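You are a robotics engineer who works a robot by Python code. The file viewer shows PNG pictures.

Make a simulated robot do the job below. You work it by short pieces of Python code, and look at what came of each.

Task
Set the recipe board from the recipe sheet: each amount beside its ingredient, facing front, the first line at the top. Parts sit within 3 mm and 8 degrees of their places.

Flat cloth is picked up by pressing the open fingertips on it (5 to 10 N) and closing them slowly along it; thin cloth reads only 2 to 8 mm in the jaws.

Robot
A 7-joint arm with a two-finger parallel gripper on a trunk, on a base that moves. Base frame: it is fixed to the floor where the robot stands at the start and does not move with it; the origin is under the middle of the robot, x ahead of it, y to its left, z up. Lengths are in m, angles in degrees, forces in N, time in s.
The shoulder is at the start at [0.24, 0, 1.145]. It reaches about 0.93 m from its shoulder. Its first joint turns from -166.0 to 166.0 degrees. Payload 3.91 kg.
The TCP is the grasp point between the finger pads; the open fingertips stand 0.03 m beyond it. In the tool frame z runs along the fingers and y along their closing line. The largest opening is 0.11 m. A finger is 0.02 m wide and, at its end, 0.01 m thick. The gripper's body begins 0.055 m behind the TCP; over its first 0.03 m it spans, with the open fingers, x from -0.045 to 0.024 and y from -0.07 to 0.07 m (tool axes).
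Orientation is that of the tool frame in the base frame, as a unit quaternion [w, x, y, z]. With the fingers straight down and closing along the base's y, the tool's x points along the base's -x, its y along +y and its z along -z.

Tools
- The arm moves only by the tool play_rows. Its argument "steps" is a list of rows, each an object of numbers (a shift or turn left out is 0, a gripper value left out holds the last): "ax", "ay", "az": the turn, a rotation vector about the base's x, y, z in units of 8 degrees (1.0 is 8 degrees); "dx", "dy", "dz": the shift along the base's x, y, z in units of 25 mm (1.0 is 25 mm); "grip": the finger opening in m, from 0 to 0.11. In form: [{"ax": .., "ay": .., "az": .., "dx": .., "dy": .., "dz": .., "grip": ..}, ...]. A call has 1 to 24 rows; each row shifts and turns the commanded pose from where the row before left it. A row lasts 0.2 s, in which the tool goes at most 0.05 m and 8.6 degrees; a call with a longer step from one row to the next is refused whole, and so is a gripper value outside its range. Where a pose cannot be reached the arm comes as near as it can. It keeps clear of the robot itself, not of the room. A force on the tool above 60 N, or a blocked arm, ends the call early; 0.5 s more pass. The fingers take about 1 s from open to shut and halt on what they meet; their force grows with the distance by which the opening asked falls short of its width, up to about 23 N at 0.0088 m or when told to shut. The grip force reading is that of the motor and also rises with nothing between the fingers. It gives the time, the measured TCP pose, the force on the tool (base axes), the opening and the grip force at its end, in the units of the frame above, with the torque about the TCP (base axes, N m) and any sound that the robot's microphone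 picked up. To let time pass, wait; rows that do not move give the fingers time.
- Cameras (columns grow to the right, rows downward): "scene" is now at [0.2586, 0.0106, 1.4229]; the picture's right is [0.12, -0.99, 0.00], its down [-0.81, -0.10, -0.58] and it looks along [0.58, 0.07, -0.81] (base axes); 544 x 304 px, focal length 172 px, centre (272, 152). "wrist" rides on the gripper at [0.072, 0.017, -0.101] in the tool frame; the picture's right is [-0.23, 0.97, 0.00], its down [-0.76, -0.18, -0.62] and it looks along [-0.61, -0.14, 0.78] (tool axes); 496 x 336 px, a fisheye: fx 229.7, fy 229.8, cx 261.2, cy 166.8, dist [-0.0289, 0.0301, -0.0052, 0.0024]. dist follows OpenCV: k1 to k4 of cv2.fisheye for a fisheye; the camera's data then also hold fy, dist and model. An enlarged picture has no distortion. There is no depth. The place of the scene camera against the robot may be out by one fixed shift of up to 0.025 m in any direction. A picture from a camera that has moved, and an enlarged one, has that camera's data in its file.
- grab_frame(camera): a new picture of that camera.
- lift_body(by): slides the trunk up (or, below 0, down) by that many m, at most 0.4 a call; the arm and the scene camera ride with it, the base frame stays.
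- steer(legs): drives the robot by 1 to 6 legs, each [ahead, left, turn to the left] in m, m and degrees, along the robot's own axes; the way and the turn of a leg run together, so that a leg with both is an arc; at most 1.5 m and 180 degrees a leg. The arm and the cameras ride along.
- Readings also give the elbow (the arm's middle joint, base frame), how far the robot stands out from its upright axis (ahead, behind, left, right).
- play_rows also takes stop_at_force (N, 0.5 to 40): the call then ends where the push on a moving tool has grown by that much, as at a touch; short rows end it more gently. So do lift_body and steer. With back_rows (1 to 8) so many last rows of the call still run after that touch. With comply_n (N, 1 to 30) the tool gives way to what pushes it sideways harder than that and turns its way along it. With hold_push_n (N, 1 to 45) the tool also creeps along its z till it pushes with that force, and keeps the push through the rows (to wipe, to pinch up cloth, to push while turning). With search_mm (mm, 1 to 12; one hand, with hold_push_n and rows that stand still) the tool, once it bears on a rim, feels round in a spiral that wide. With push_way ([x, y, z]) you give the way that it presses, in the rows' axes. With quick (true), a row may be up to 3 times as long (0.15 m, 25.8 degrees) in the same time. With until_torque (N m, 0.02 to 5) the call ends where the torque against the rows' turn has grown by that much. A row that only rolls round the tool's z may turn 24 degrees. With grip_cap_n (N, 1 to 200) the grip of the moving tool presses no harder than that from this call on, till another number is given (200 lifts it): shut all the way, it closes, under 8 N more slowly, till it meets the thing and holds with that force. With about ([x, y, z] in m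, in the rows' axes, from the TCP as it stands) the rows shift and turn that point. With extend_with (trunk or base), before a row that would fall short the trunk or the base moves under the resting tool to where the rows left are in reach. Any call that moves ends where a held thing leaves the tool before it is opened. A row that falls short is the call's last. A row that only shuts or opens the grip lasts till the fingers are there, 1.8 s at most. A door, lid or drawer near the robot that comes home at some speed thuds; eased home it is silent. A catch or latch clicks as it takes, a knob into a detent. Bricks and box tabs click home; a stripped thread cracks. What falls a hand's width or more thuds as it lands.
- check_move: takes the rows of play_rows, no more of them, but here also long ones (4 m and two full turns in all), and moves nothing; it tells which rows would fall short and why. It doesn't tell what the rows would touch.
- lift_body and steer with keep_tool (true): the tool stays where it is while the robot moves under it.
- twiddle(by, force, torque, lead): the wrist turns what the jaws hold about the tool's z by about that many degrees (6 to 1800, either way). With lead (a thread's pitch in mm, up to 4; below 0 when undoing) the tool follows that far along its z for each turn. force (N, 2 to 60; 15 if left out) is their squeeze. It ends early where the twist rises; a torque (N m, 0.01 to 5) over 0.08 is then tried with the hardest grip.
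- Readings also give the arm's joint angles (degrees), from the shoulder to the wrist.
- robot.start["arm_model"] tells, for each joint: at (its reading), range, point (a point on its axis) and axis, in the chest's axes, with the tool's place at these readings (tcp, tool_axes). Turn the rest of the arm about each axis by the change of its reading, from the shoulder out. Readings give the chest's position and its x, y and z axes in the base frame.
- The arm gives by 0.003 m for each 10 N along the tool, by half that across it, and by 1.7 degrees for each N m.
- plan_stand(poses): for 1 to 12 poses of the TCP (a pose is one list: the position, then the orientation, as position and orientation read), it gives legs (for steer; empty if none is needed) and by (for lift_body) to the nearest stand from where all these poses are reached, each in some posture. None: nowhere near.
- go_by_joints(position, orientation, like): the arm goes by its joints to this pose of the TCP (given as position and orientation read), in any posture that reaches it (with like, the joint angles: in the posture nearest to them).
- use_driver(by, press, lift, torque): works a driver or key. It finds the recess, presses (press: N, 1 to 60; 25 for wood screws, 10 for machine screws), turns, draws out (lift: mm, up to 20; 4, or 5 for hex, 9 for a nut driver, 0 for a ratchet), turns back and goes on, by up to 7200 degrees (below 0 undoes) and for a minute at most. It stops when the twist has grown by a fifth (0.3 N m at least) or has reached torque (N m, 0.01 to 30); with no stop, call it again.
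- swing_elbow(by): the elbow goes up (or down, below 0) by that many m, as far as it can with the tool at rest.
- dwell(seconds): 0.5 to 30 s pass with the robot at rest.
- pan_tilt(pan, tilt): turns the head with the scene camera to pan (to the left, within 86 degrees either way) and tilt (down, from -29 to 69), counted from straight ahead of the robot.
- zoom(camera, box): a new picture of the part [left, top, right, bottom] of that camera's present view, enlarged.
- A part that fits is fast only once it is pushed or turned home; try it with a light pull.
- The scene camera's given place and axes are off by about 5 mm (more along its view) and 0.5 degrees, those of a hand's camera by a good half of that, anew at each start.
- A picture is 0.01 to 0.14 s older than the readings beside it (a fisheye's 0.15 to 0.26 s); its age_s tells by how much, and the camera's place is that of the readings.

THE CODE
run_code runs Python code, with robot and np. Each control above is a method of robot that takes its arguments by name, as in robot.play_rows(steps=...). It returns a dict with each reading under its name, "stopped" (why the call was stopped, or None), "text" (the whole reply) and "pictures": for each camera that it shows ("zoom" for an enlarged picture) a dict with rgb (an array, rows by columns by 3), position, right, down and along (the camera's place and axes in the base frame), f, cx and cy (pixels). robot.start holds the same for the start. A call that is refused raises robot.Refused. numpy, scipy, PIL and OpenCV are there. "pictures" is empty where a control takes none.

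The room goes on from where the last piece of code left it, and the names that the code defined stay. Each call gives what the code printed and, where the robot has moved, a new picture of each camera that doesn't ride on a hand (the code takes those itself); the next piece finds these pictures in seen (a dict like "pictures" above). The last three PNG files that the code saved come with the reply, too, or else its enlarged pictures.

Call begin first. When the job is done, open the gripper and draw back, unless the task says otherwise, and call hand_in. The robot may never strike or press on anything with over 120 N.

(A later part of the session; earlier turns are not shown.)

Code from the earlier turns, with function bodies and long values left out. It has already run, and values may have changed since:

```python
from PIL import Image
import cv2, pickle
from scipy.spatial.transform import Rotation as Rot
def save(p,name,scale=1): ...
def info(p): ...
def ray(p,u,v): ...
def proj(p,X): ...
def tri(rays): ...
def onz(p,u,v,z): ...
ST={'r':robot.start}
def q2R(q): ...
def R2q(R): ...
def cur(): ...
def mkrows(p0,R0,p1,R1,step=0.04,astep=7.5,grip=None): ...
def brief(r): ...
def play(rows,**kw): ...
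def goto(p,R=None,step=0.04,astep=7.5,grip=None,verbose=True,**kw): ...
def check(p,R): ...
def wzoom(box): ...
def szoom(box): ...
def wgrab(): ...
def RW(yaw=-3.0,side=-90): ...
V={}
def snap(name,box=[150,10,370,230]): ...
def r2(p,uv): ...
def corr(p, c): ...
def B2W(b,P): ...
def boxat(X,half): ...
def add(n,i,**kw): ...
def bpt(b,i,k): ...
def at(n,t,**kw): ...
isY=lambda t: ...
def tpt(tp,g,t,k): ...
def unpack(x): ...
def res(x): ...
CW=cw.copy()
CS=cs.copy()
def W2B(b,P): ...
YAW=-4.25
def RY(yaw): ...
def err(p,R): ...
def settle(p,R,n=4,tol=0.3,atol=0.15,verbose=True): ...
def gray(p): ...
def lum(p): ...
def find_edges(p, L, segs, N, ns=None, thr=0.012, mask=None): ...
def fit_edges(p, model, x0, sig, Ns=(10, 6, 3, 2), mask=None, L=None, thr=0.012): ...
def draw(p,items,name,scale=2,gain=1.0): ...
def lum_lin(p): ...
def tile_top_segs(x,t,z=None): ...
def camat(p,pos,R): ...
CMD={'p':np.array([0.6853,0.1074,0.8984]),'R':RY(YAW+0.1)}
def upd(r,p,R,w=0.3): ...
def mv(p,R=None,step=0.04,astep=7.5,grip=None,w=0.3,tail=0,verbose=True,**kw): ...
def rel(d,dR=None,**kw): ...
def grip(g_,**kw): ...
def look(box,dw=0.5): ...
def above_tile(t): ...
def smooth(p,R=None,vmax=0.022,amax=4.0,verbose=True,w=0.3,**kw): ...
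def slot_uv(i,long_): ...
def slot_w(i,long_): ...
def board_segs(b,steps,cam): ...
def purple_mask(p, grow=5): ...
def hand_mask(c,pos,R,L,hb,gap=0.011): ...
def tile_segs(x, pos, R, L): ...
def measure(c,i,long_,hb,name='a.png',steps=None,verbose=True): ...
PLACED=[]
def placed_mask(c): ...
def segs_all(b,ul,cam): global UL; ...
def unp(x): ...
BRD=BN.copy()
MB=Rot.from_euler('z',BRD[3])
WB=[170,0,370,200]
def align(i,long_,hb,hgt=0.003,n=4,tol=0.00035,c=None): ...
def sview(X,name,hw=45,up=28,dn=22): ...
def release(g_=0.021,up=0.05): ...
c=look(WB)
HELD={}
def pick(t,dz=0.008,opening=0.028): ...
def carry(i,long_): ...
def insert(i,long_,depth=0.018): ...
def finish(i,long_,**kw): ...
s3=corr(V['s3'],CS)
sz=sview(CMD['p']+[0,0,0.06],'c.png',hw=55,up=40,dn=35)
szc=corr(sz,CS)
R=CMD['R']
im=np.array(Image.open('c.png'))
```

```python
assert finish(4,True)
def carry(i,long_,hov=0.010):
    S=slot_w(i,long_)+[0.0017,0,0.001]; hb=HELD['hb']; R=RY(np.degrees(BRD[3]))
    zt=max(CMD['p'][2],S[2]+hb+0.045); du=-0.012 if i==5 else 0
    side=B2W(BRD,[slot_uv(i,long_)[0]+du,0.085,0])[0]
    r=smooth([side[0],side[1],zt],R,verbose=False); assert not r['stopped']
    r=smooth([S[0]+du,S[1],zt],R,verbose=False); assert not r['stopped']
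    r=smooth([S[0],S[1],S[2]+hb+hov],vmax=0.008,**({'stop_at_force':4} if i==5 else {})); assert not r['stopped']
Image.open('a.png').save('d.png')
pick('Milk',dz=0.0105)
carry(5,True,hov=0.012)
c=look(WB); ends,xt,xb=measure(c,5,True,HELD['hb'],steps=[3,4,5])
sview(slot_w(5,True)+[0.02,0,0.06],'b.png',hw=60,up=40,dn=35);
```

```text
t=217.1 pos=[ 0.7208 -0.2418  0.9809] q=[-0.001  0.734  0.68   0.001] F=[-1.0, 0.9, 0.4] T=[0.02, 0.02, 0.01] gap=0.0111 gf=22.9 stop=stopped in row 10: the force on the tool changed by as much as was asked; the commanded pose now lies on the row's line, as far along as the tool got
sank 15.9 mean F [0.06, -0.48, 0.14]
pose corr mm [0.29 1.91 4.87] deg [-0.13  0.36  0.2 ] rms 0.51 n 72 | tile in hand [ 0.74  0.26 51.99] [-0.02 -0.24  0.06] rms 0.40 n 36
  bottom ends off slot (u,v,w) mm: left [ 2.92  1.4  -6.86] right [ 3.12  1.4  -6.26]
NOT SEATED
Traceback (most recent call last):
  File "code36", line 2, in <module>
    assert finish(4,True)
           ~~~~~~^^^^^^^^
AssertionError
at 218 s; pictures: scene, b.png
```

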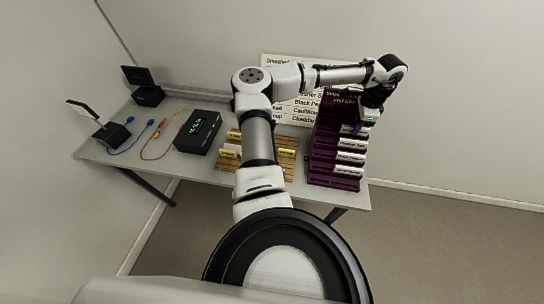

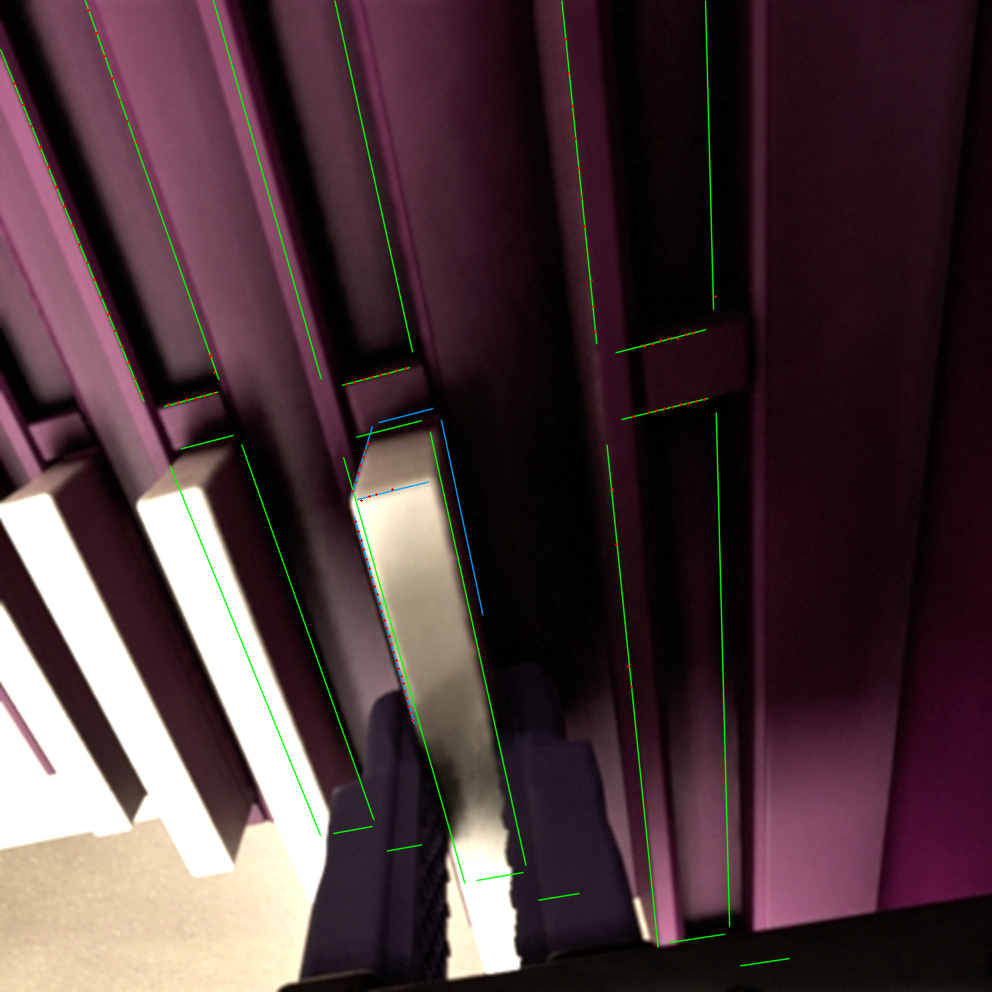

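```python
BIAS=np.r_[-0.0017,0.0002,-0.0008,0,np.radians(0.25),0]
def measure(c,i,long_,hb,name='a.png',steps=None,verbose=True):
    pos,R=CMD['p'].copy(),CMD['R']; L=0.1 if long_ else 0.07
    Lg=lum(c); Ll=lum_lin(c)
    steps=[k for k in range(i-2,i+3) if 0<=k<6] if steps is None else steps
    cb=camat(c,pos+BIAS[:3],Rot.from_rotvec(BIAS[3:])*R)
    mk=hand_mask(c,pos,R,L,hb)|placed_mask(cb)
    def mb(x):
        cc=camat(c,pos+x[:3],Rot.from_rotvec(x[3:])*R); return cc,board_segs(BRD,steps,c)
    best=None
    for d in ([0,0,0],[0.001,0,0.001],[-0.001,0,-0.001],[0,0.0015,0],[0,-0.0015,0]):
        o=fit_edges(c,mb,BIAS+np.r_[d,0,0,0],[0.0015]*3+[0.004]*3,Ns=(8,5,3,2),mask=mk,L=Lg,thr=0.02)
        if best is None or len(o[1])>len(best[1])+3: best=o
        if len(best[1])>140 and np.abs(best[0]-BIAS)[:3].max()<0.0015: break
    xb,Eb,rb=best
    xt,Et,rt=fit_edges(c,lambda x:(c,tile_segs(x,pos,R,L)),[0,0,hb,0,0,0],[0.002,0.0005,0.0005,0.002,0.005,0.002],Ns=(10,5,3,2),L=Ll,thr=0.02)
    R2=Rot.from_rotvec(xb[3:])*R; p2=pos+xb[:3]
    Rt=R2*Rot.from_rotvec(xt[3:]); bc=p2+R2.apply(xt[:3])
    ends=W2B(BRD,[bc+Rt.apply([L/2,0,0]),bc-Rt.apply([L/2,0,0])])-slot_uv(i,long_)-[[0,L/2,0],[0,-L/2,0]]
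    if verbose: print('pose corr mm',np.round(xb[:3]*1e3,2),'deg',np.round(np.degrees(xb[3:]),2),'rms %.2f n %d'%(rb,len(Eb)),'| tile in hand',np.round(xt[:3]*1e3,2),np.round(np.degrees(xt[3:]),2),'rms %.2f n %d'%(rt,len(Et)))
    if verbose: print('  bottom ends off slot (u,v,w) mm: left',np.round(ends[0]*1e3,2),'right',np.round(ends[1]*1e3,2))
    if name: draw(c,[(*mb(xb),Eb,(0,255,0)),(c,tile_segs(xt,pos,R,L),Et,(0,160,255))],name,gain=1.6)
    return ends,xt,xb
def leave(i,long_,name='a.png',**kw):
    release(**kw); PLACED.append((i,long_))
    smooth(CMD['p']+[-0.02,0,0.015],vmax=0.02,verbose=False)
    side=B2W(BRD,[min(slot_uv(i,long_)[0]-0.02,0.15),0.12,0])[0]
    smooth([side[0],side[1],CMD['p'][2]],vmax=0.045,verbose=False)
    sview(slot_w(i,True)+[0,0.04,0],name)
c=look(WB); ends,xt,xb=measure(c,4,True,HELD['hb'],name='b.png')
if ends[:,2].max()<-0.011: leave(4,True)
```

```text
pose corr mm [-2.46  0.82 -2.72] deg [0.11 0.51 0.05] rms 0.67 n 153 | tile in hand [ 0.68  0.24 52.04] [-0.01 -0.26  0.05] rms 0.50 n 38
  bottom ends off slot (u,v,w) mm: left [  0.2    0.25 -14.32] right [  0.16   0.25 -14.07]
t=219.2 pos=[ 0.7208 -0.2417  0.9809] q=[-0.001  0.734  0.68   0.001] F=[0.0, -0.6, -0.1] T=[0.04, 0.0, 0.02] gap=0.0213 gf=0.1 stop=None
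t=220.8 pos=[ 0.7194 -0.2419  1.0086] q=[-0.001  0.734  0.68   0.001] F=[0.3, -0.2, 0.3] T=[-0.02, -0.02, 0.02] gap=0.0213 gf=0.0 stop=None
at 225 s; pictures: scene, b.png, a.png
```

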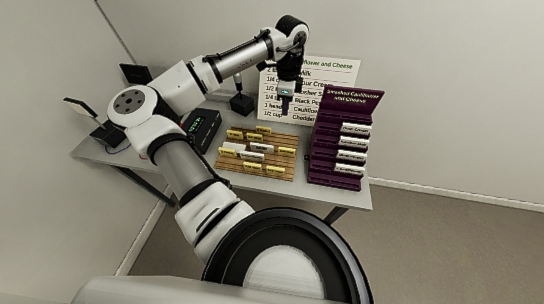

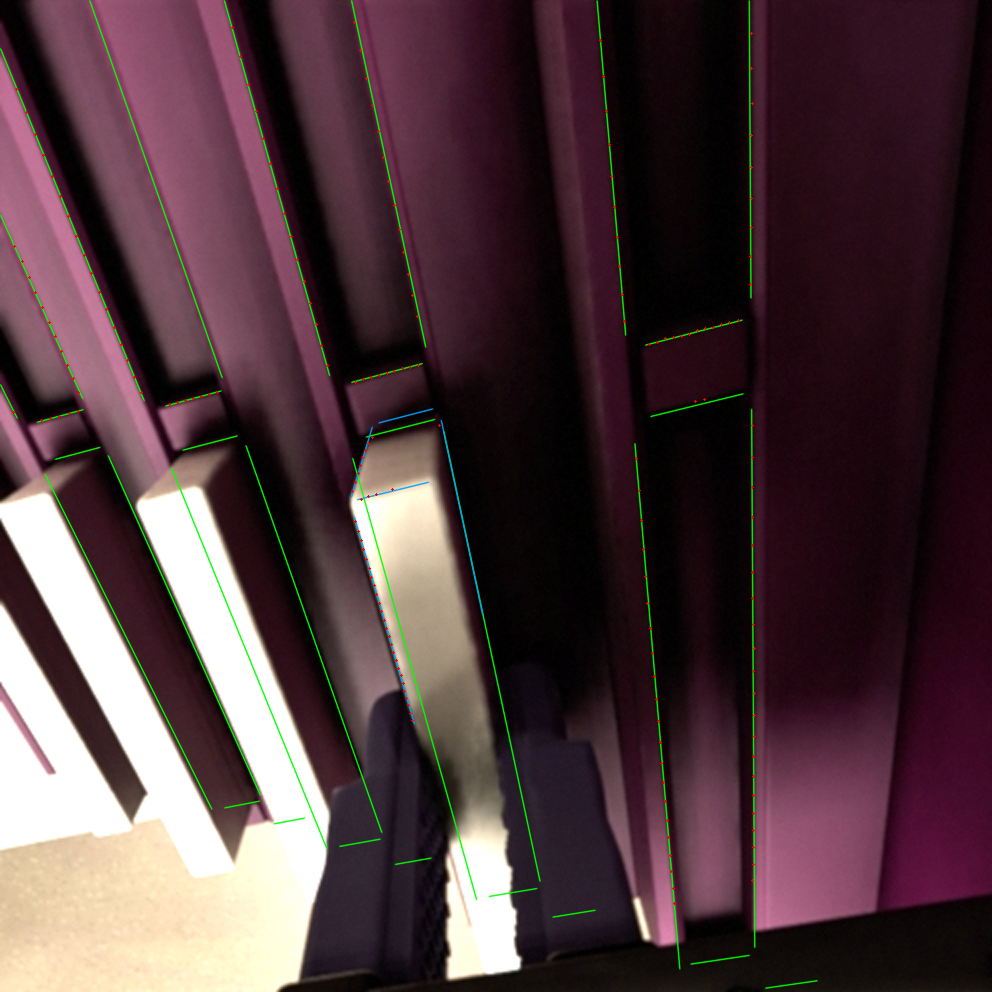

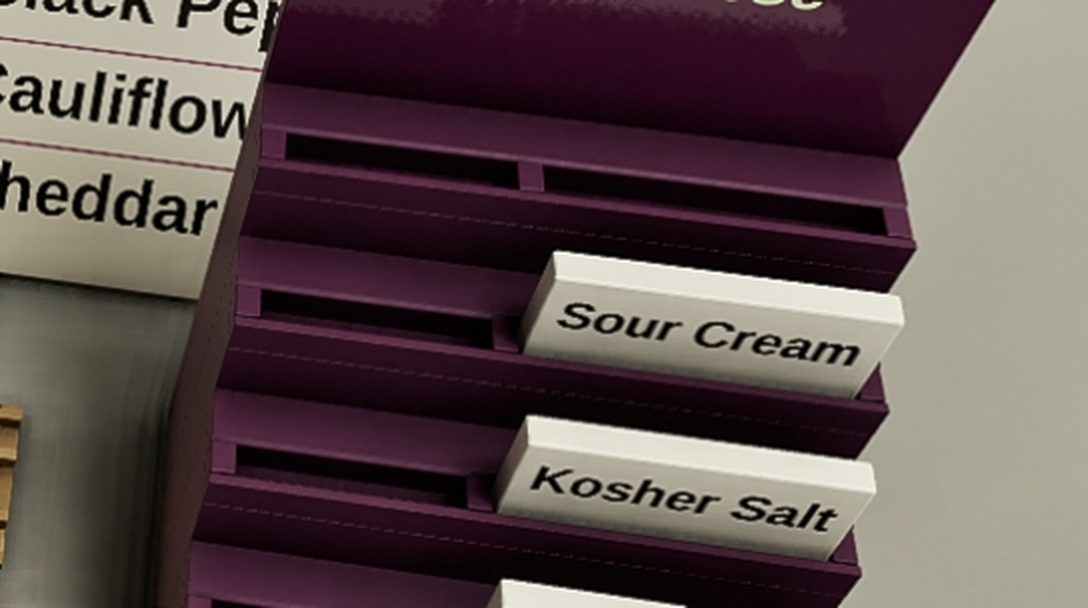

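```python
def carry(i,long_,hov=0.010):
    S=slot_w(i,long_)+[0.0017,0,0.001]; hb=HELD['hb']; R=RY(np.degrees(BRD[3]))
    zt=max(CMD['p'][2],S[2]+hb+0.045); du=-0.012 if i==5 else 0
    side=B2W(BRD,[slot_uv(i,long_)[0]+du,0.085,0])[0]
    r=smooth([side[0],side[1],zt],R,verbose=False); assert not r['stopped']
    r=smooth([S[0]+du,S[1],zt],R,verbose=False); assert not r['stopped']
    r=smooth([S[0],S[1],S[2]+hb+hov],vmax=0.008,**({'stop_at_force':4} if i==5 else {})); assert not r['stopped']
pick('Milk',dz=0.0105)
carry(5,True,hov=0.012)
c=look(WB); ends,xt,xb=measure(c,5,True,HELD['hb'])
sview(slot_w(5,True)+[0.02,0,0.06],'b.png',hw=60,up=40,dn=35);
```

```text
Milk seen [0.6884 0.1092] -4.27 prior [0.6869 0.1076] rms 0.81 58
t=231.9 pos=[0.6868 0.1084 0.8588] q=[-0.001  0.733  0.68   0.001] F=[1.6, -0.9, 0.6] T=[-0.02, 0.01, 0.04] gap=0.0113 gf=23.3 stop=None
t=236.2 pos=[0.688  0.1074 0.9282] q=[-0.001  0.734  0.68   0.001] F=[0.4, 0.6, -0.2] T=[0.01, -0.03, -0.02] gap=0.0113 gf=23.1 stop=None
hb 0.0547823603847879
t=245.1 pos=[ 0.7589 -0.2429  1.0366] q=[-0.001  0.734  0.679  0.   ] F=[0.3, 0.0, -0.2] T=[-0.02, 0.01, -0.01] gap=0.0113 gf=23.1 stop=None
pose corr mm [-1.1   0.08 -0.17] deg [-0.05  0.21  0.17] rms 0.67 n 99 | tile in hand [-1.04  0.2  54.92] [ 0.08 -0.05  0.07] rms 0.40 n 50
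  bottom ends off slot (u,v,w) mm: left [ 0.33 -0.82 12.15] right [ 0.41 -0.82 12.32]
at 246 s; pictures: scene, c.png, a.png, b.png
```

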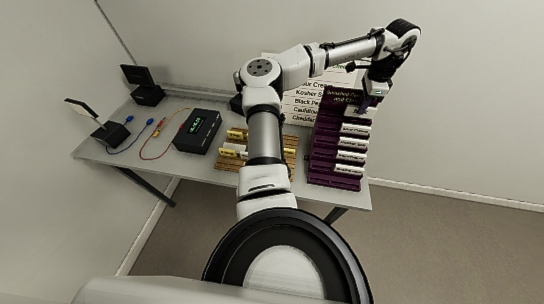

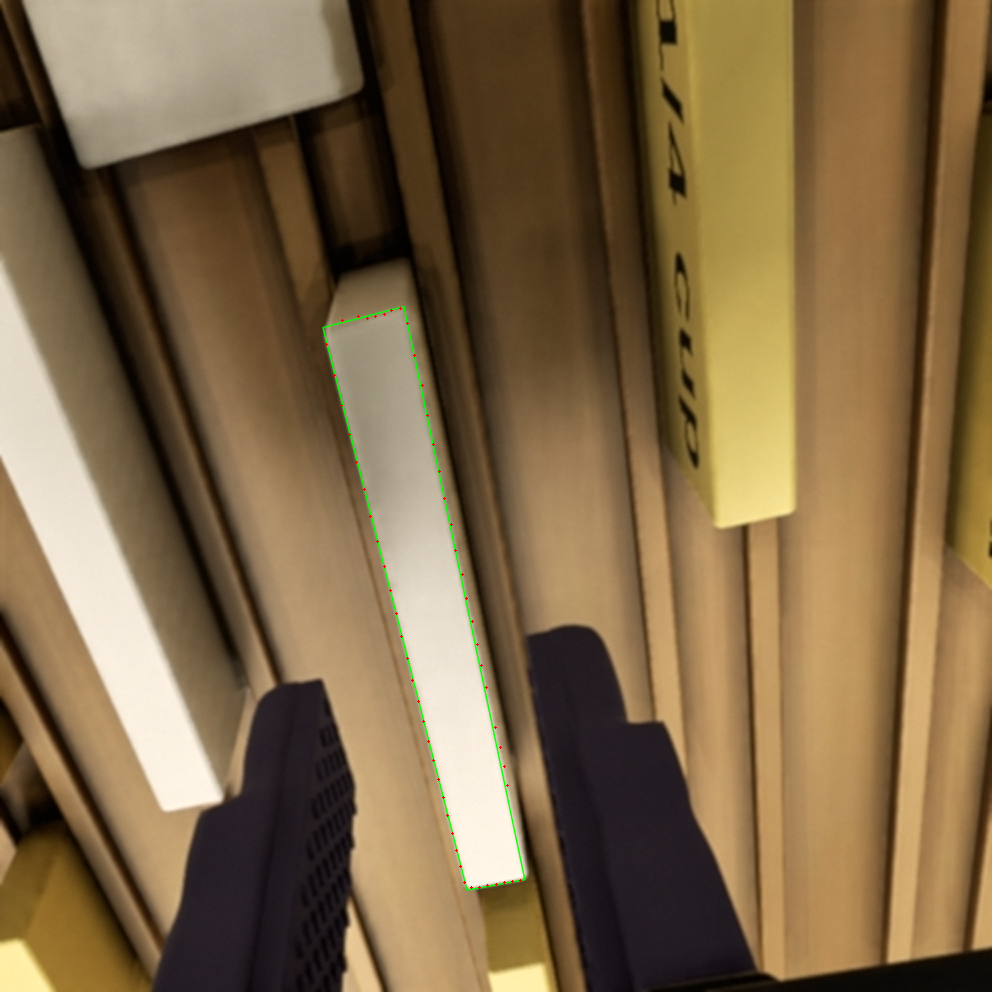

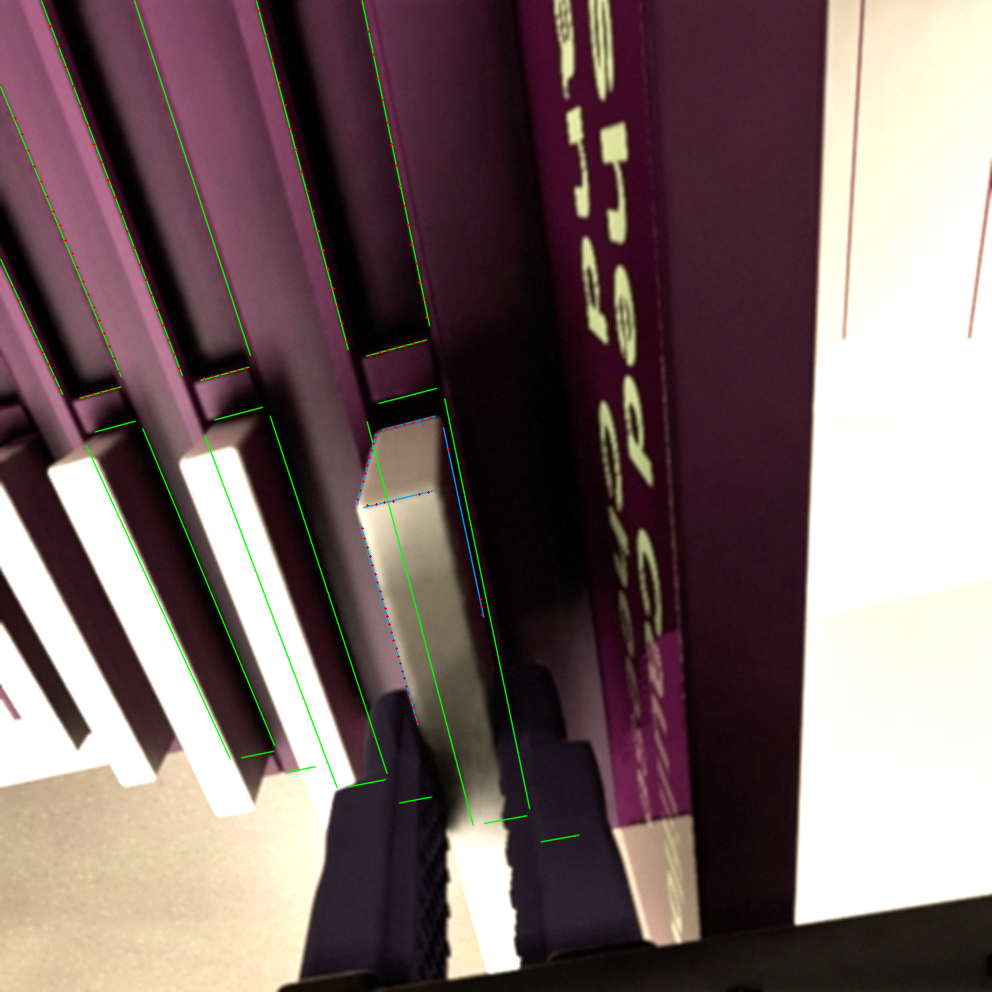

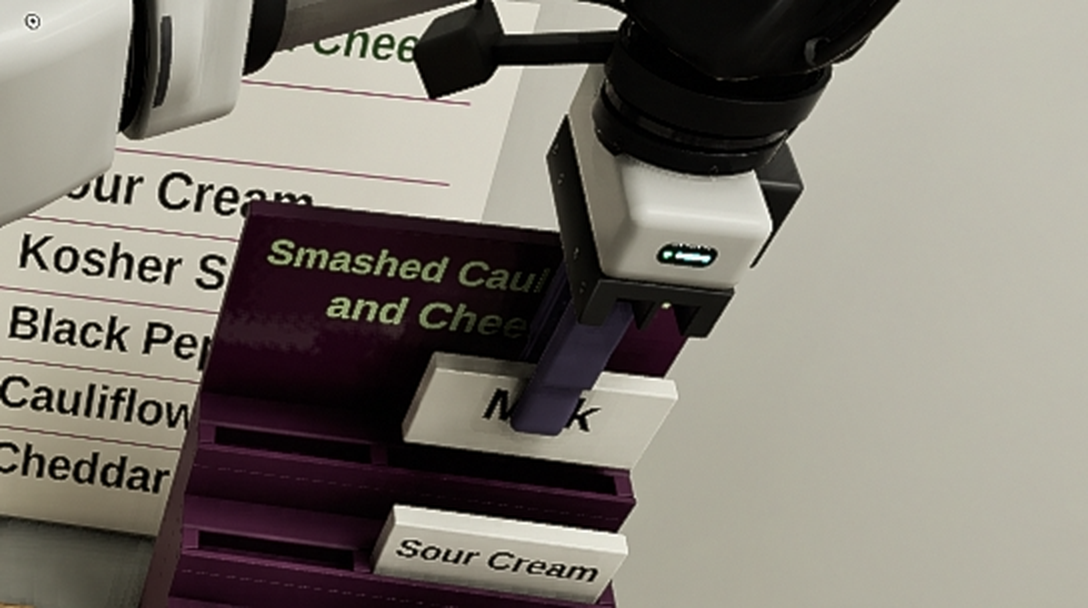

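```python
ok,ends,xt=align(5,True,HELD['hb'],c=c)
assert ok
sank,ends=insert(5,True,depth=ends[:,2].mean()+0.010)
sview(slot_w(5,True)+[0.02,0,0.06],'c.png',hw=60,up=40,dn=35);
```

```text
pose corr mm [-1.1   0.08 -0.17] deg [-0.05  0.21  0.17] rms 0.67 n 99 | tile in hand [-1.04  0.2  54.92] [ 0.08 -0.05  0.07] rms 0.40 n 50
  bottom ends off slot (u,v,w) mm: left [ 0.33 -0.82 12.15] right [ 0.41 -0.82 12.32]
pose corr mm [-1.77  0.03 -0.27] deg [-0.07  0.27  0.14] rms 0.66 n 95 | tile in hand [-1.08  0.2  54.93] [ 0.1  -0.06  0.04] rms 0.37 n 64
  bottom ends off slot (u,v,w) mm: left [-0.76 -0.16  2.79] right [-0.69 -0.16  3.01]
pose corr mm [-1.37  0.05 -0.24] deg [-0.07  0.23  0.14] rms 0.63 n 95 | tile in hand [-1.09  0.19 54.92] [ 0.1  -0.07  0.04] rms 0.44 n 47
  bottom ends off slot (u,v,w) mm: left [0.28 0.01 2.81] right [0.36 0.01 3.04]
aligned
t=249.7 pos=[ 0.7597 -0.2418  1.0161] q=[-0.001  0.734  0.679  0.   ] F=[0.5, 0.0, 0.3] T=[0.0, 0.01, -0.01] gap=0.0113 gf=23.1 stop=None
sank 12.3 mean F [0.0, 0.24, -0.63]
pose corr mm [-1.47  0.06  0.75] deg [-0.04  0.3   0.12] rms 0.59 n 88 | tile in hand [-0.83  0.35 54.83] [0.05 0.14 0.02] rms 0.50 n 39
  bottom ends off slot (u,v,w) mm: left [ 0.27  0.29 -8.83] right [ 0.36  0.29 -8.99]
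at 250 s; pictures: scene, a.png, b.png, c.png
```

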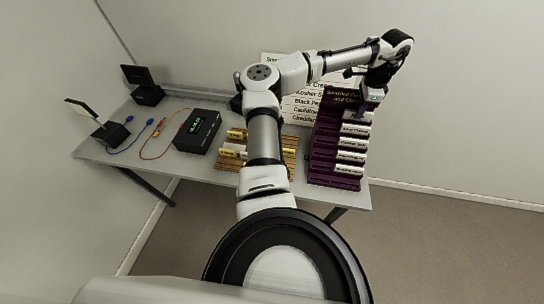

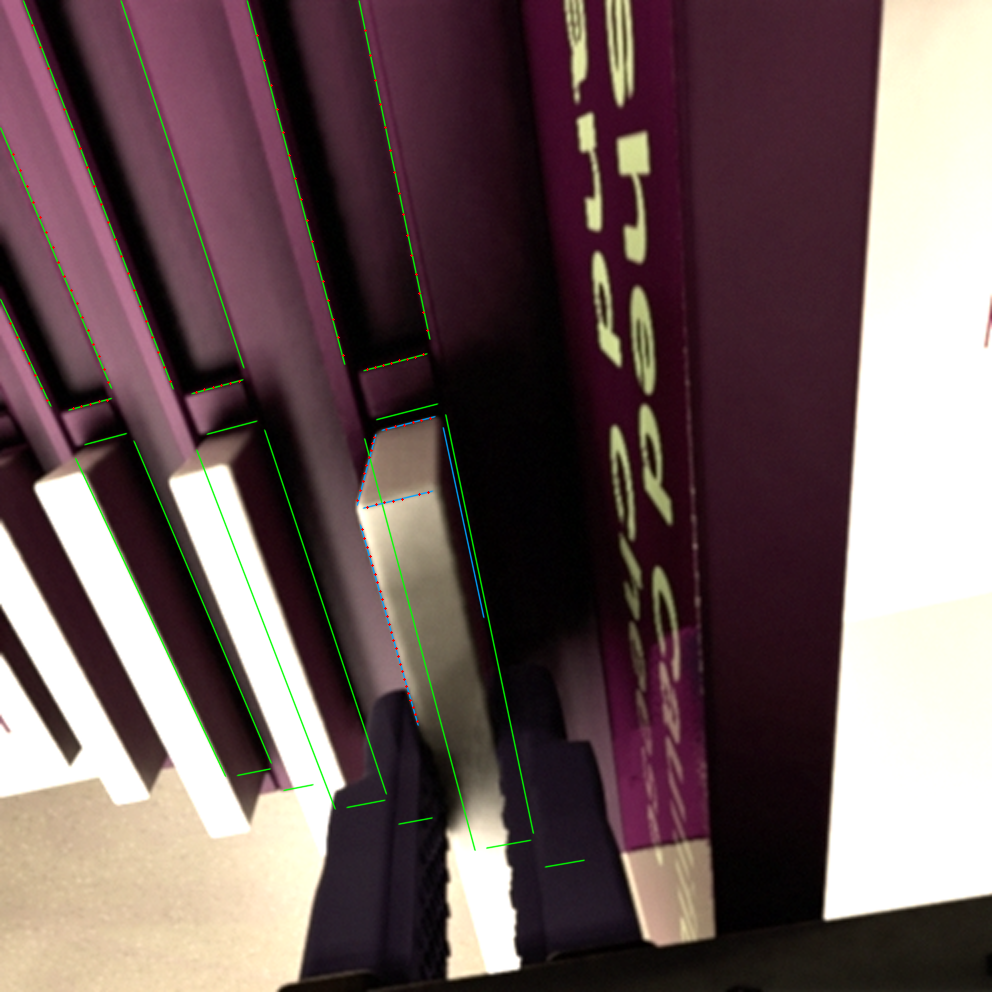

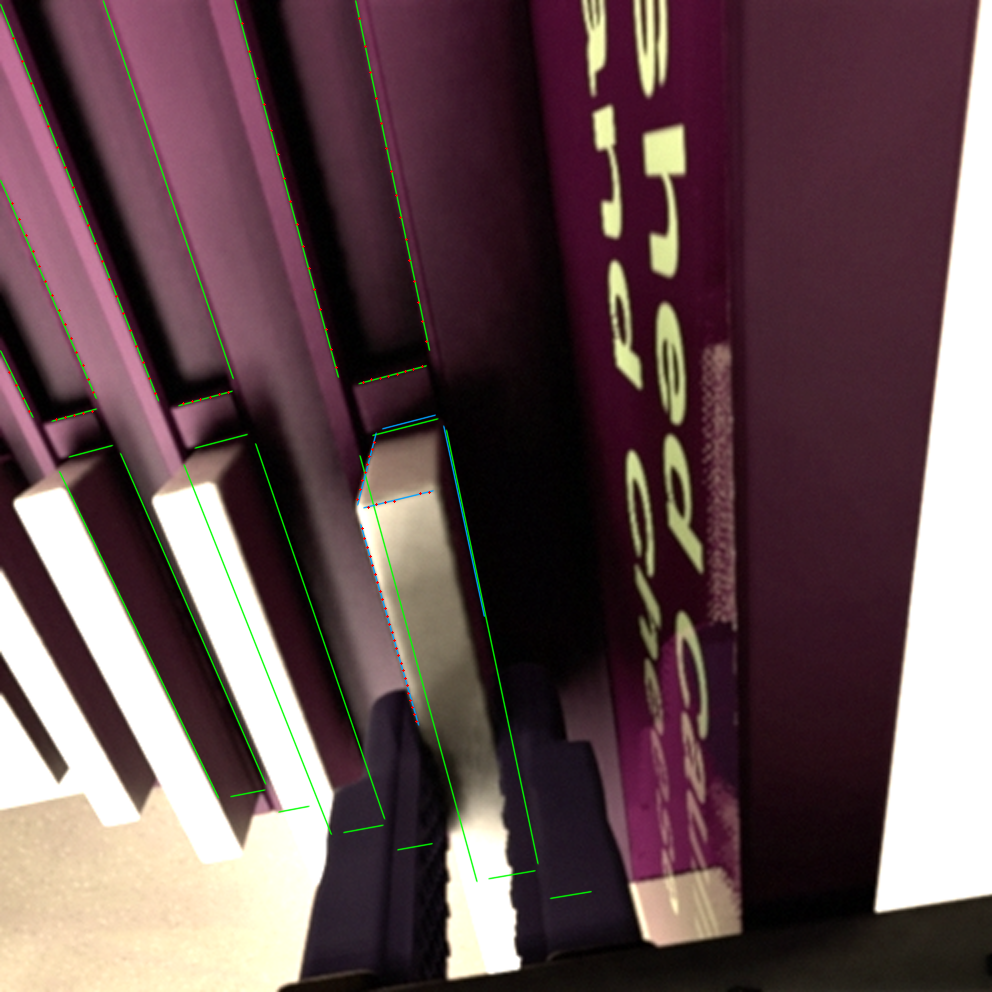

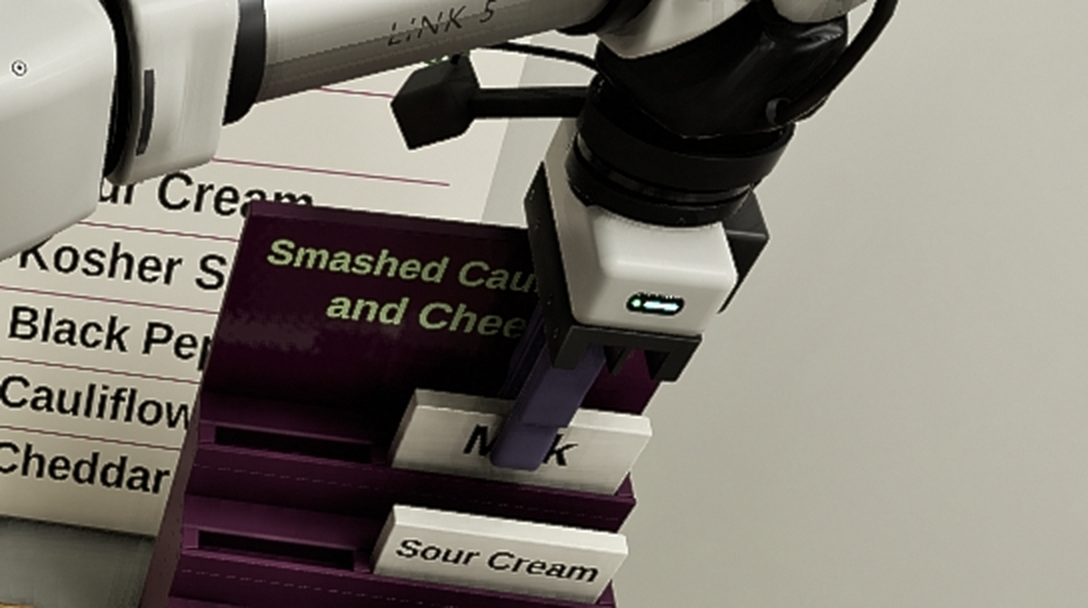

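```python
rel([0,0,-0.002],step=0.001,stop_at_force=2.5)
leave(5,True,name='d.png',g_=0.018)
pick('1/4 tsp')
carry(2,False)
ok,ends,xt=align(2,False,HELD['hb'])
```

```text
t=251.4 pos=[ 0.76   -0.2423  1.0142] q=[ 0.     0.734  0.679 -0.001] F=[-0.9, 0.2, 0.0] T=[-0.01, -0.04, 0.01] gap=0.0113 gf=23.1 stop=stopped in row 3: the force on the tool changed by as much as was asked; the commanded pose now lies on the row's line, as far along as the tool got
t=252.8 pos=[ 0.76   -0.2424  1.0142] q=[ 0.     0.734  0.679 -0.001] F=[0.0, -0.2, -0.5] T=[0.03, -0.01, -0.01] gap=0.0181 gf=0.0 stop=None
t=254.4 pos=[ 0.7598 -0.2424  1.0427] q=[ 0.     0.734  0.679 -0.001] F=[0.8, 0.1, 0.1] T=[-0.02, 0.02, 0.01] gap=0.0181 gf=0.1 stop=None
1/4 tsp seen [0.6792 0.0026] -3.92 prior [0.6794 0.0013] rms 0.68 59
t=265.8 pos=[0.6789 0.0018 0.8554] q=[0.001 0.734 0.679 0.   ] F=[-0.9, 0.0, -1.0] T=[0.02, -0.02, -0.02] gap=0.0112 gf=23.0 stop=None
t=270.0 pos=[0.6793 0.002  0.9265] q=[0.002 0.734 0.679 0.   ] F=[-1.0, -0.3, -0.1] T=[-0.04, -0.01, 0.02] gap=0.0112 gf=23.3 stop=None
hb 0.05183236038478789
t=275.6 pos=[ 0.647  -0.1387  0.9427] q=[0.002 0.734 0.679 0.   ] F=[-0.1, 0.8, -0.3] T=[-0.02, 0.0, 0.0] gap=0.0112 gf=23.2 stop=None
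pose corr mm [-1.29  1.5  -0.57] deg [0.08 0.22 0.01] rms 0.71 n 222 | tile in hand [-0.67  0.15 51.92] [ 0.03 -0.42 -0.03] rms 0.42 n 46
  bottom ends off slot (u,v,w) mm: left [0.28 1.31 9.96] right [ 0.25  1.31 10.45]
pose corr mm [-0.76  0.4  -0.37] deg [0.37 1.   0.13] rms 0.62 n 158 | tile in hand [-0.76  0.04 52.17] [ 0.11 -0.44 -0.02] rms 0.45 n 43
  bottom ends off slot (u,v,w) mm: left [-0.28 -0.94  2.84] right [-0.16 -0.94  3.06]
pose corr mm [-1.35 -0.09 -0.43] deg [ 0.11  0.3  -0.  ] rms 0.70 n 214 | tile in hand [-0.8   0.02 52.19] [ 0.12 -0.48 -0.02] rms 0.48 n 42
  bottom ends off slot (u,v,w) mm: left [ 0.08 -0.89  2.6 ] right [ 0.03 -0.89  3.13]
pose corr mm [-1.47  0.15 -0.56] deg [0.11 0.3  0.02] rms 0.69 n 212 | tile in hand [-0.79  0.02 52.18] [ 0.12 -0.47 -0.02] rms 0.48 n 43
  bottom ends off slot (u,v,w) mm: left [-0.12  0.09  2.48] right [-0.14  0.09  3.  ]
aligned
at 279 s; pictures: scene, d.png, c.png, a.png
```

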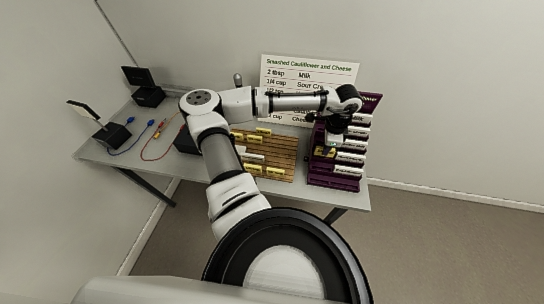

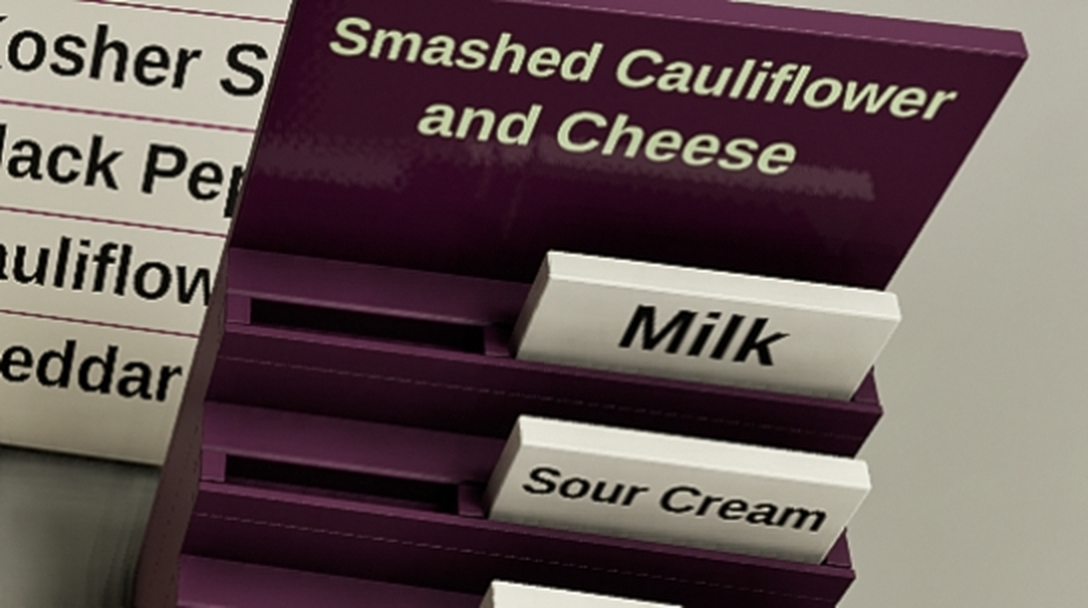

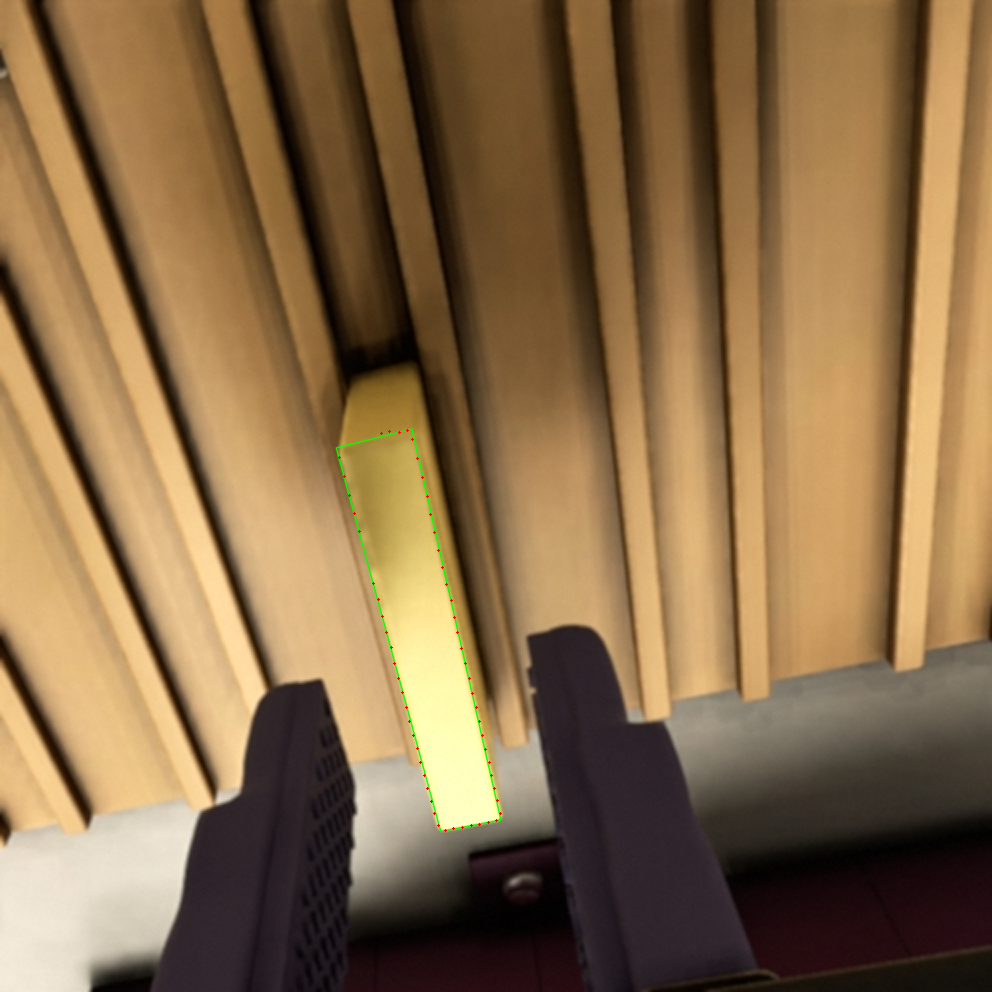

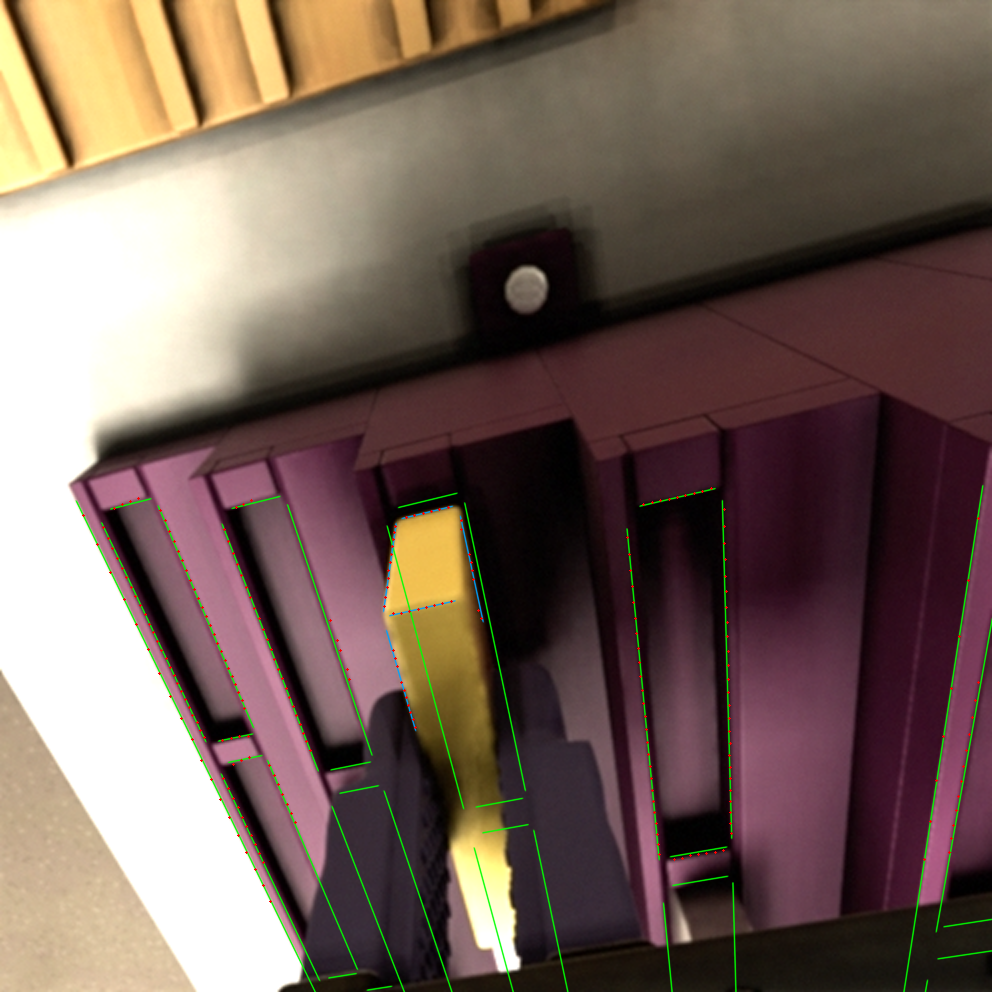

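```python
def finish(i,long_,name='d.png',**kw):
    sank,ends=insert(i,long_)
    if ends[:,2].max()<-0.011 and sank>0.012:
        leave(i,long_,name=name,**kw); return True
    print('NOT SEATED'); return False
assert finish(2,False)
pick('1/2 tsp')
carry(3,False)
ok,ends,xt=align(3,False,HELD['hb'])
```

```text
t=282.1 pos=[ 0.6472 -0.1404  0.9202] q=[0.002 0.734 0.679 0.   ] F=[0.8, 1.1, 0.6] T=[-0.01, 0.0, 0.01] gap=0.0112 gf=22.8 stop=stopped in row 10: the force on the tool changed by as much as was asked; the commanded pose now lies on the row's line, as far along as the tool got
sank 15.6 mean F [-0.05, 0.02, 0.44]
pose corr mm [-1.86  0.9  -1.8 ] deg [0.14 0.45 0.03] rms 0.53 n 184 | tile in hand [-0.15  0.26 51.88] [0.03 0.05 0.01] rms 0.66 n 31
  bottom ends off slot (u,v,w) mm: left [ -0.02   0.56 -13.76] right [ -0.06   0.56 -13.88]
t=284.4 pos=[ 0.6472 -0.1404  0.9202] q=[0.001 0.73  0.683 0.001] F=[-0.2, -0.3, 0.9] T=[-0.02, -0.01, -0.02] gap=0.0212 gf=0.1 stop=None
t=286.0 pos=[ 0.6461 -0.1393  0.9476] q=[0.001 0.73  0.683 0.001] F=[0.4, -0.2, -0.8] T=[0.02, 0.02, 0.01] gap=0.0212 gf=0.1 stop=None
1/2 tsp seen [0.5888 0.1293] -4.11 prior [0.5886 0.1297] rms 0.52 59
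t=296.1 pos=[0.5875 0.1287 0.8555] q=[-0.001  0.733  0.681  0.003] F=[0.8, -0.4, 0.1] T=[-0.01, -0.04, 0.02] gap=0.011 gf=23.1 stop=None
t=300.5 pos=[0.5886 0.13   0.927 ] q=[-0.002  0.733  0.681  0.002] F=[-0.7, 0.2, 0.1] T=[0.03, -0.04, 0.01] gap=0.011 gf=23.0 stop=None
hb 0.051882360384787995
t=308.5 pos=[ 0.6869 -0.143   0.9743] q=[ 0.001  0.733  0.681 -0.001] F=[0.2, 0.4, -0.4] T=[-0.02, 0.0, -0.03] gap=0.011 gf=22.7 stop=None
pose corr mm [-1.29 -0.07 -0.03] deg [-0.02  0.19 -0.  ] rms 0.70 n 135 | tile in hand [-0.12  0.17 52.17] [ 0.07 -0.64 -0.02] rms 0.44 n 48
  bottom ends off slot (u,v,w) mm: left [ 0.41 -0.2  10.57] right [ 0.46 -0.19 11.45]
pose corr mm [-1.59 -0.52 -0.23] deg [0.14 0.28 0.08] rms 0.74 n 123 | tile in hand [-0.23  0.05 52.41] [ 0.14 -0.67 -0.01] rms 0.51 n 46
  bottom ends off slot (u,v,w) mm: left [-0.53 -0.44  2.19] right [-0.4  -0.44  2.91]
pose corr mm [-2.13  0.11 -0.31] deg [0.14 0.26 0.09] rms 0.73 n 118 | tile in hand [-0.22  0.1  52.34] [ 0.12 -0.67 -0.02] rms 0.52 n 44
  bottom ends off slot (u,v,w) mm: left [-0.68  0.53  2.18] right [-0.52  0.53  2.92]
pose corr mm [-1.63  0.74 -0.47] deg [0.1  0.25 0.05] rms 0.70 n 122 | tile in hand [-0.24  0.07 52.39] [ 0.14 -0.67 -0.02] rms 0.51 n 43
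  bottom ends off slot (u,v,w) mm: left [0.29 0.68 1.95] right [0.41 0.69 2.73]
pose corr mm [-1.13  0.28 -0.7 ] deg [0.1  0.28 0.03] rms 0.74 n 123 | tile in hand [-0.24  0.06 52.42] [ 0.14 -0.68 -0.02] rms 0.50 n 42
  bottom ends off slot (u,v,w) mm: left [ 0.51 -0.32  1.67] right [ 0.59 -0.32  2.47]
aligned
at 313 s; pictures: scene, d.png, c.png, a.png
```

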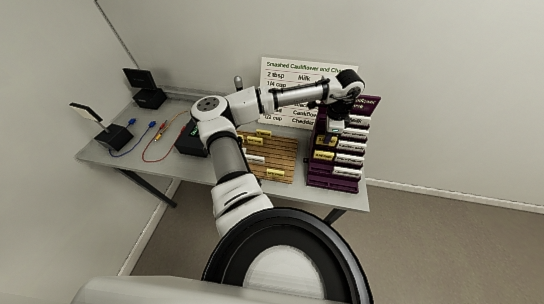

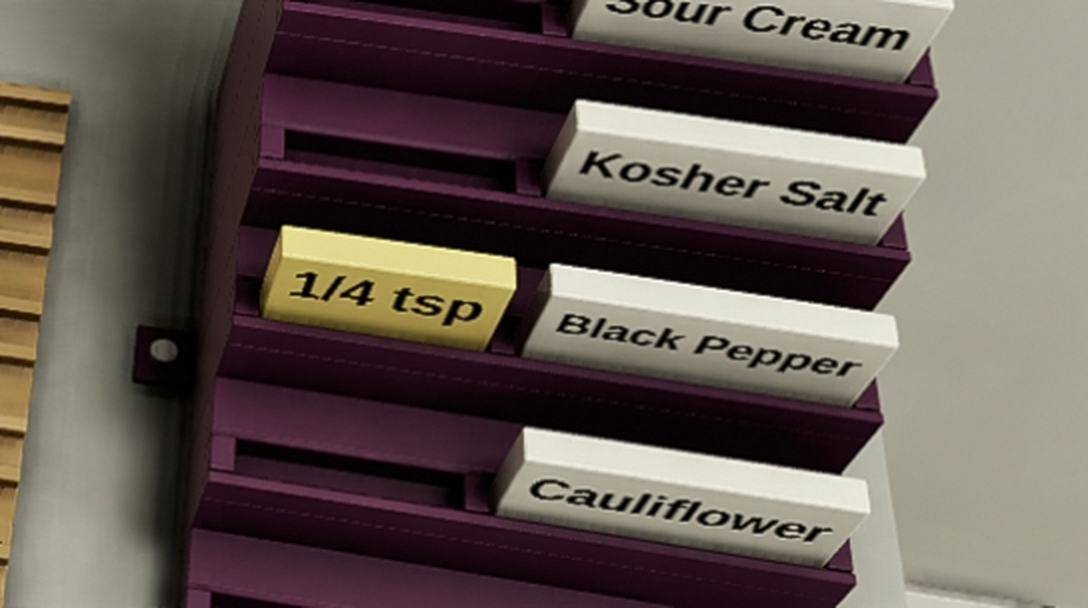

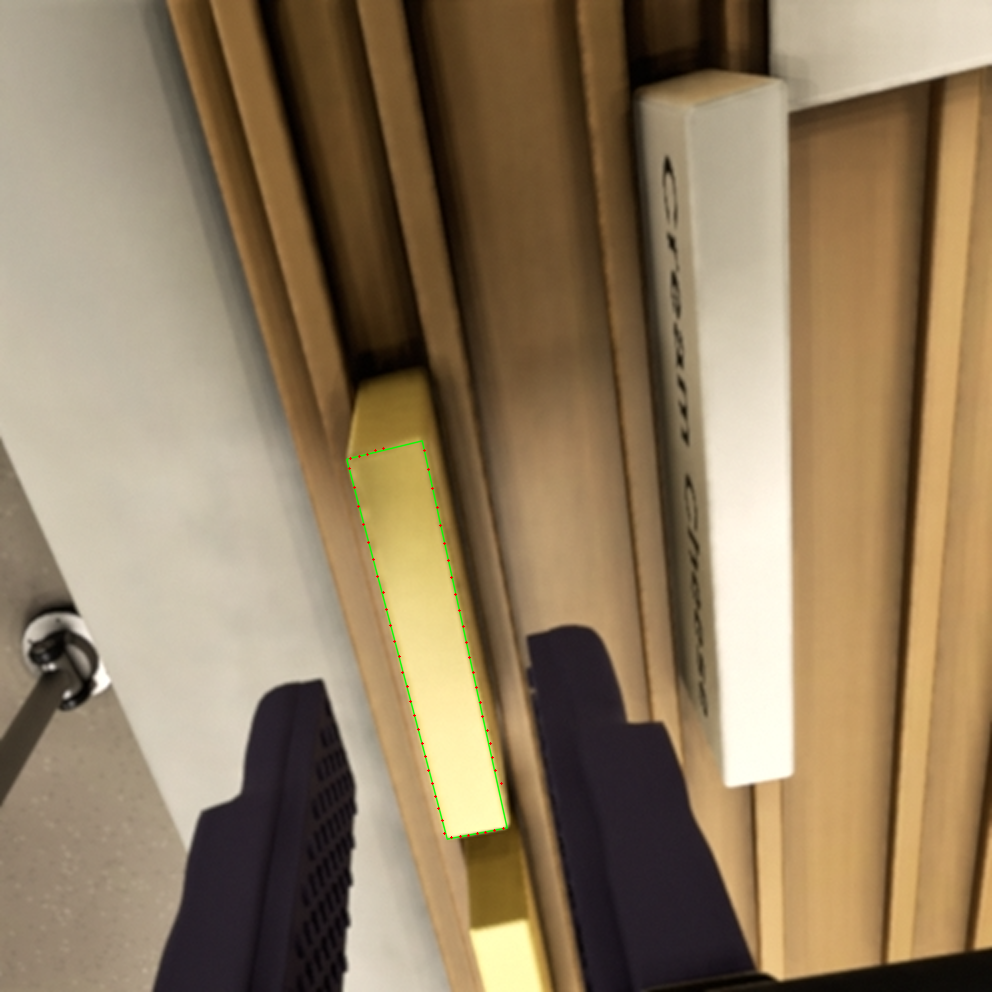

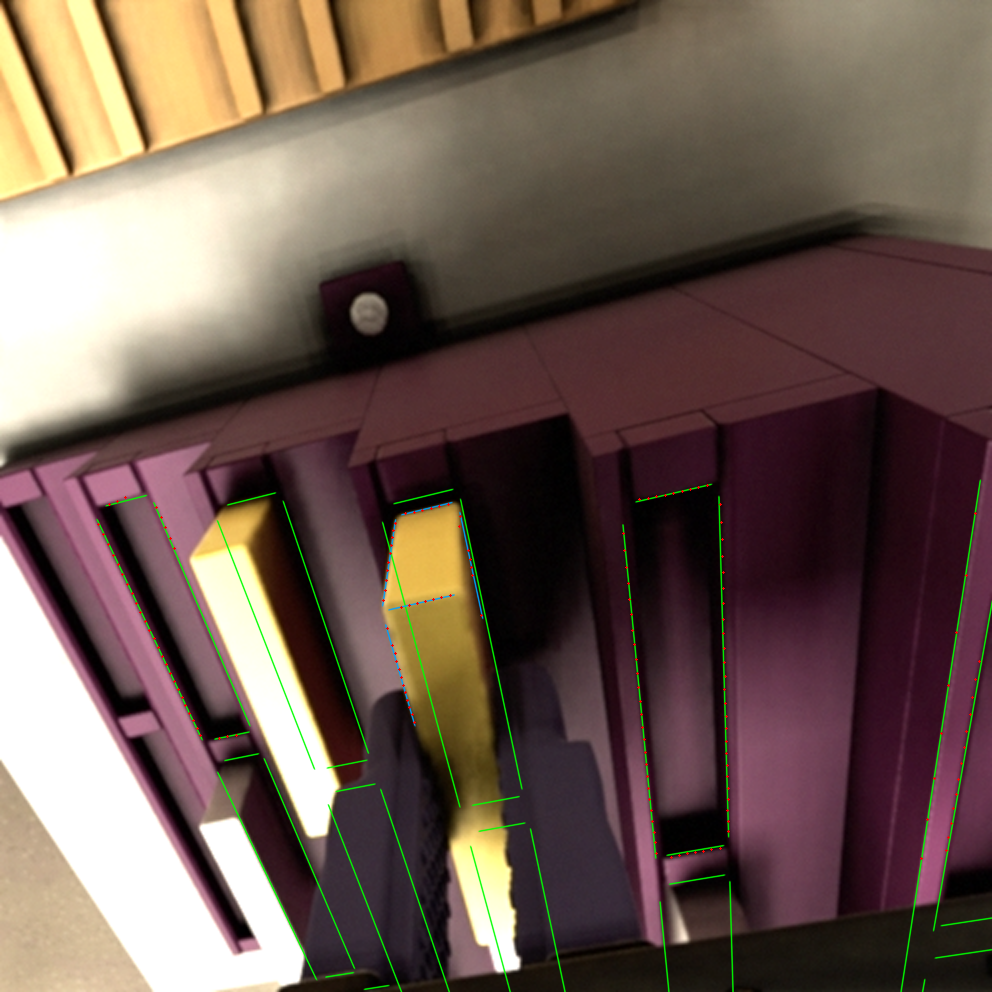

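```python
assert finish(3,False)
pick('1/4 cup')
carry(4,False)
ok,ends,xt=align(4,False,HELD['hb'])
print(ST['r']['text'])
```

```text
t=315.8 pos=[ 0.6878 -0.1442  0.9527] q=[-0.001  0.732  0.681  0.   ] F=[-1.6, 0.8, -0.4] T=[0.06, 0.0, -0.01] gap=0.011 gf=23.1 stop=stopped in row 9: the force on the tool changed by as much as was asked; the commanded pose now lies on the row's line, as far along as the tool got
sank 12.8 mean F [0.09, 1.61, -1.32]
pose corr mm [-2.02  0.   -1.16] deg [0.29 0.66 0.09] rms 0.47 n 103 | tile in hand [ 0.73  0.35 51.96] [0.04 0.04 0.01] rms 0.70 n 29
  bottom ends off slot (u,v,w) mm: left [  0.43  -0.11 -10.61] right [  0.54  -0.11 -10.89]
NOT SEATED
Traceback (most recent call last):
  File "code42", line 2, in <module>
    assert finish(3,False)
           ~~~~~~^^^^^^^^^
AssertionError
at 316 s; pictures: scene, b.png
```

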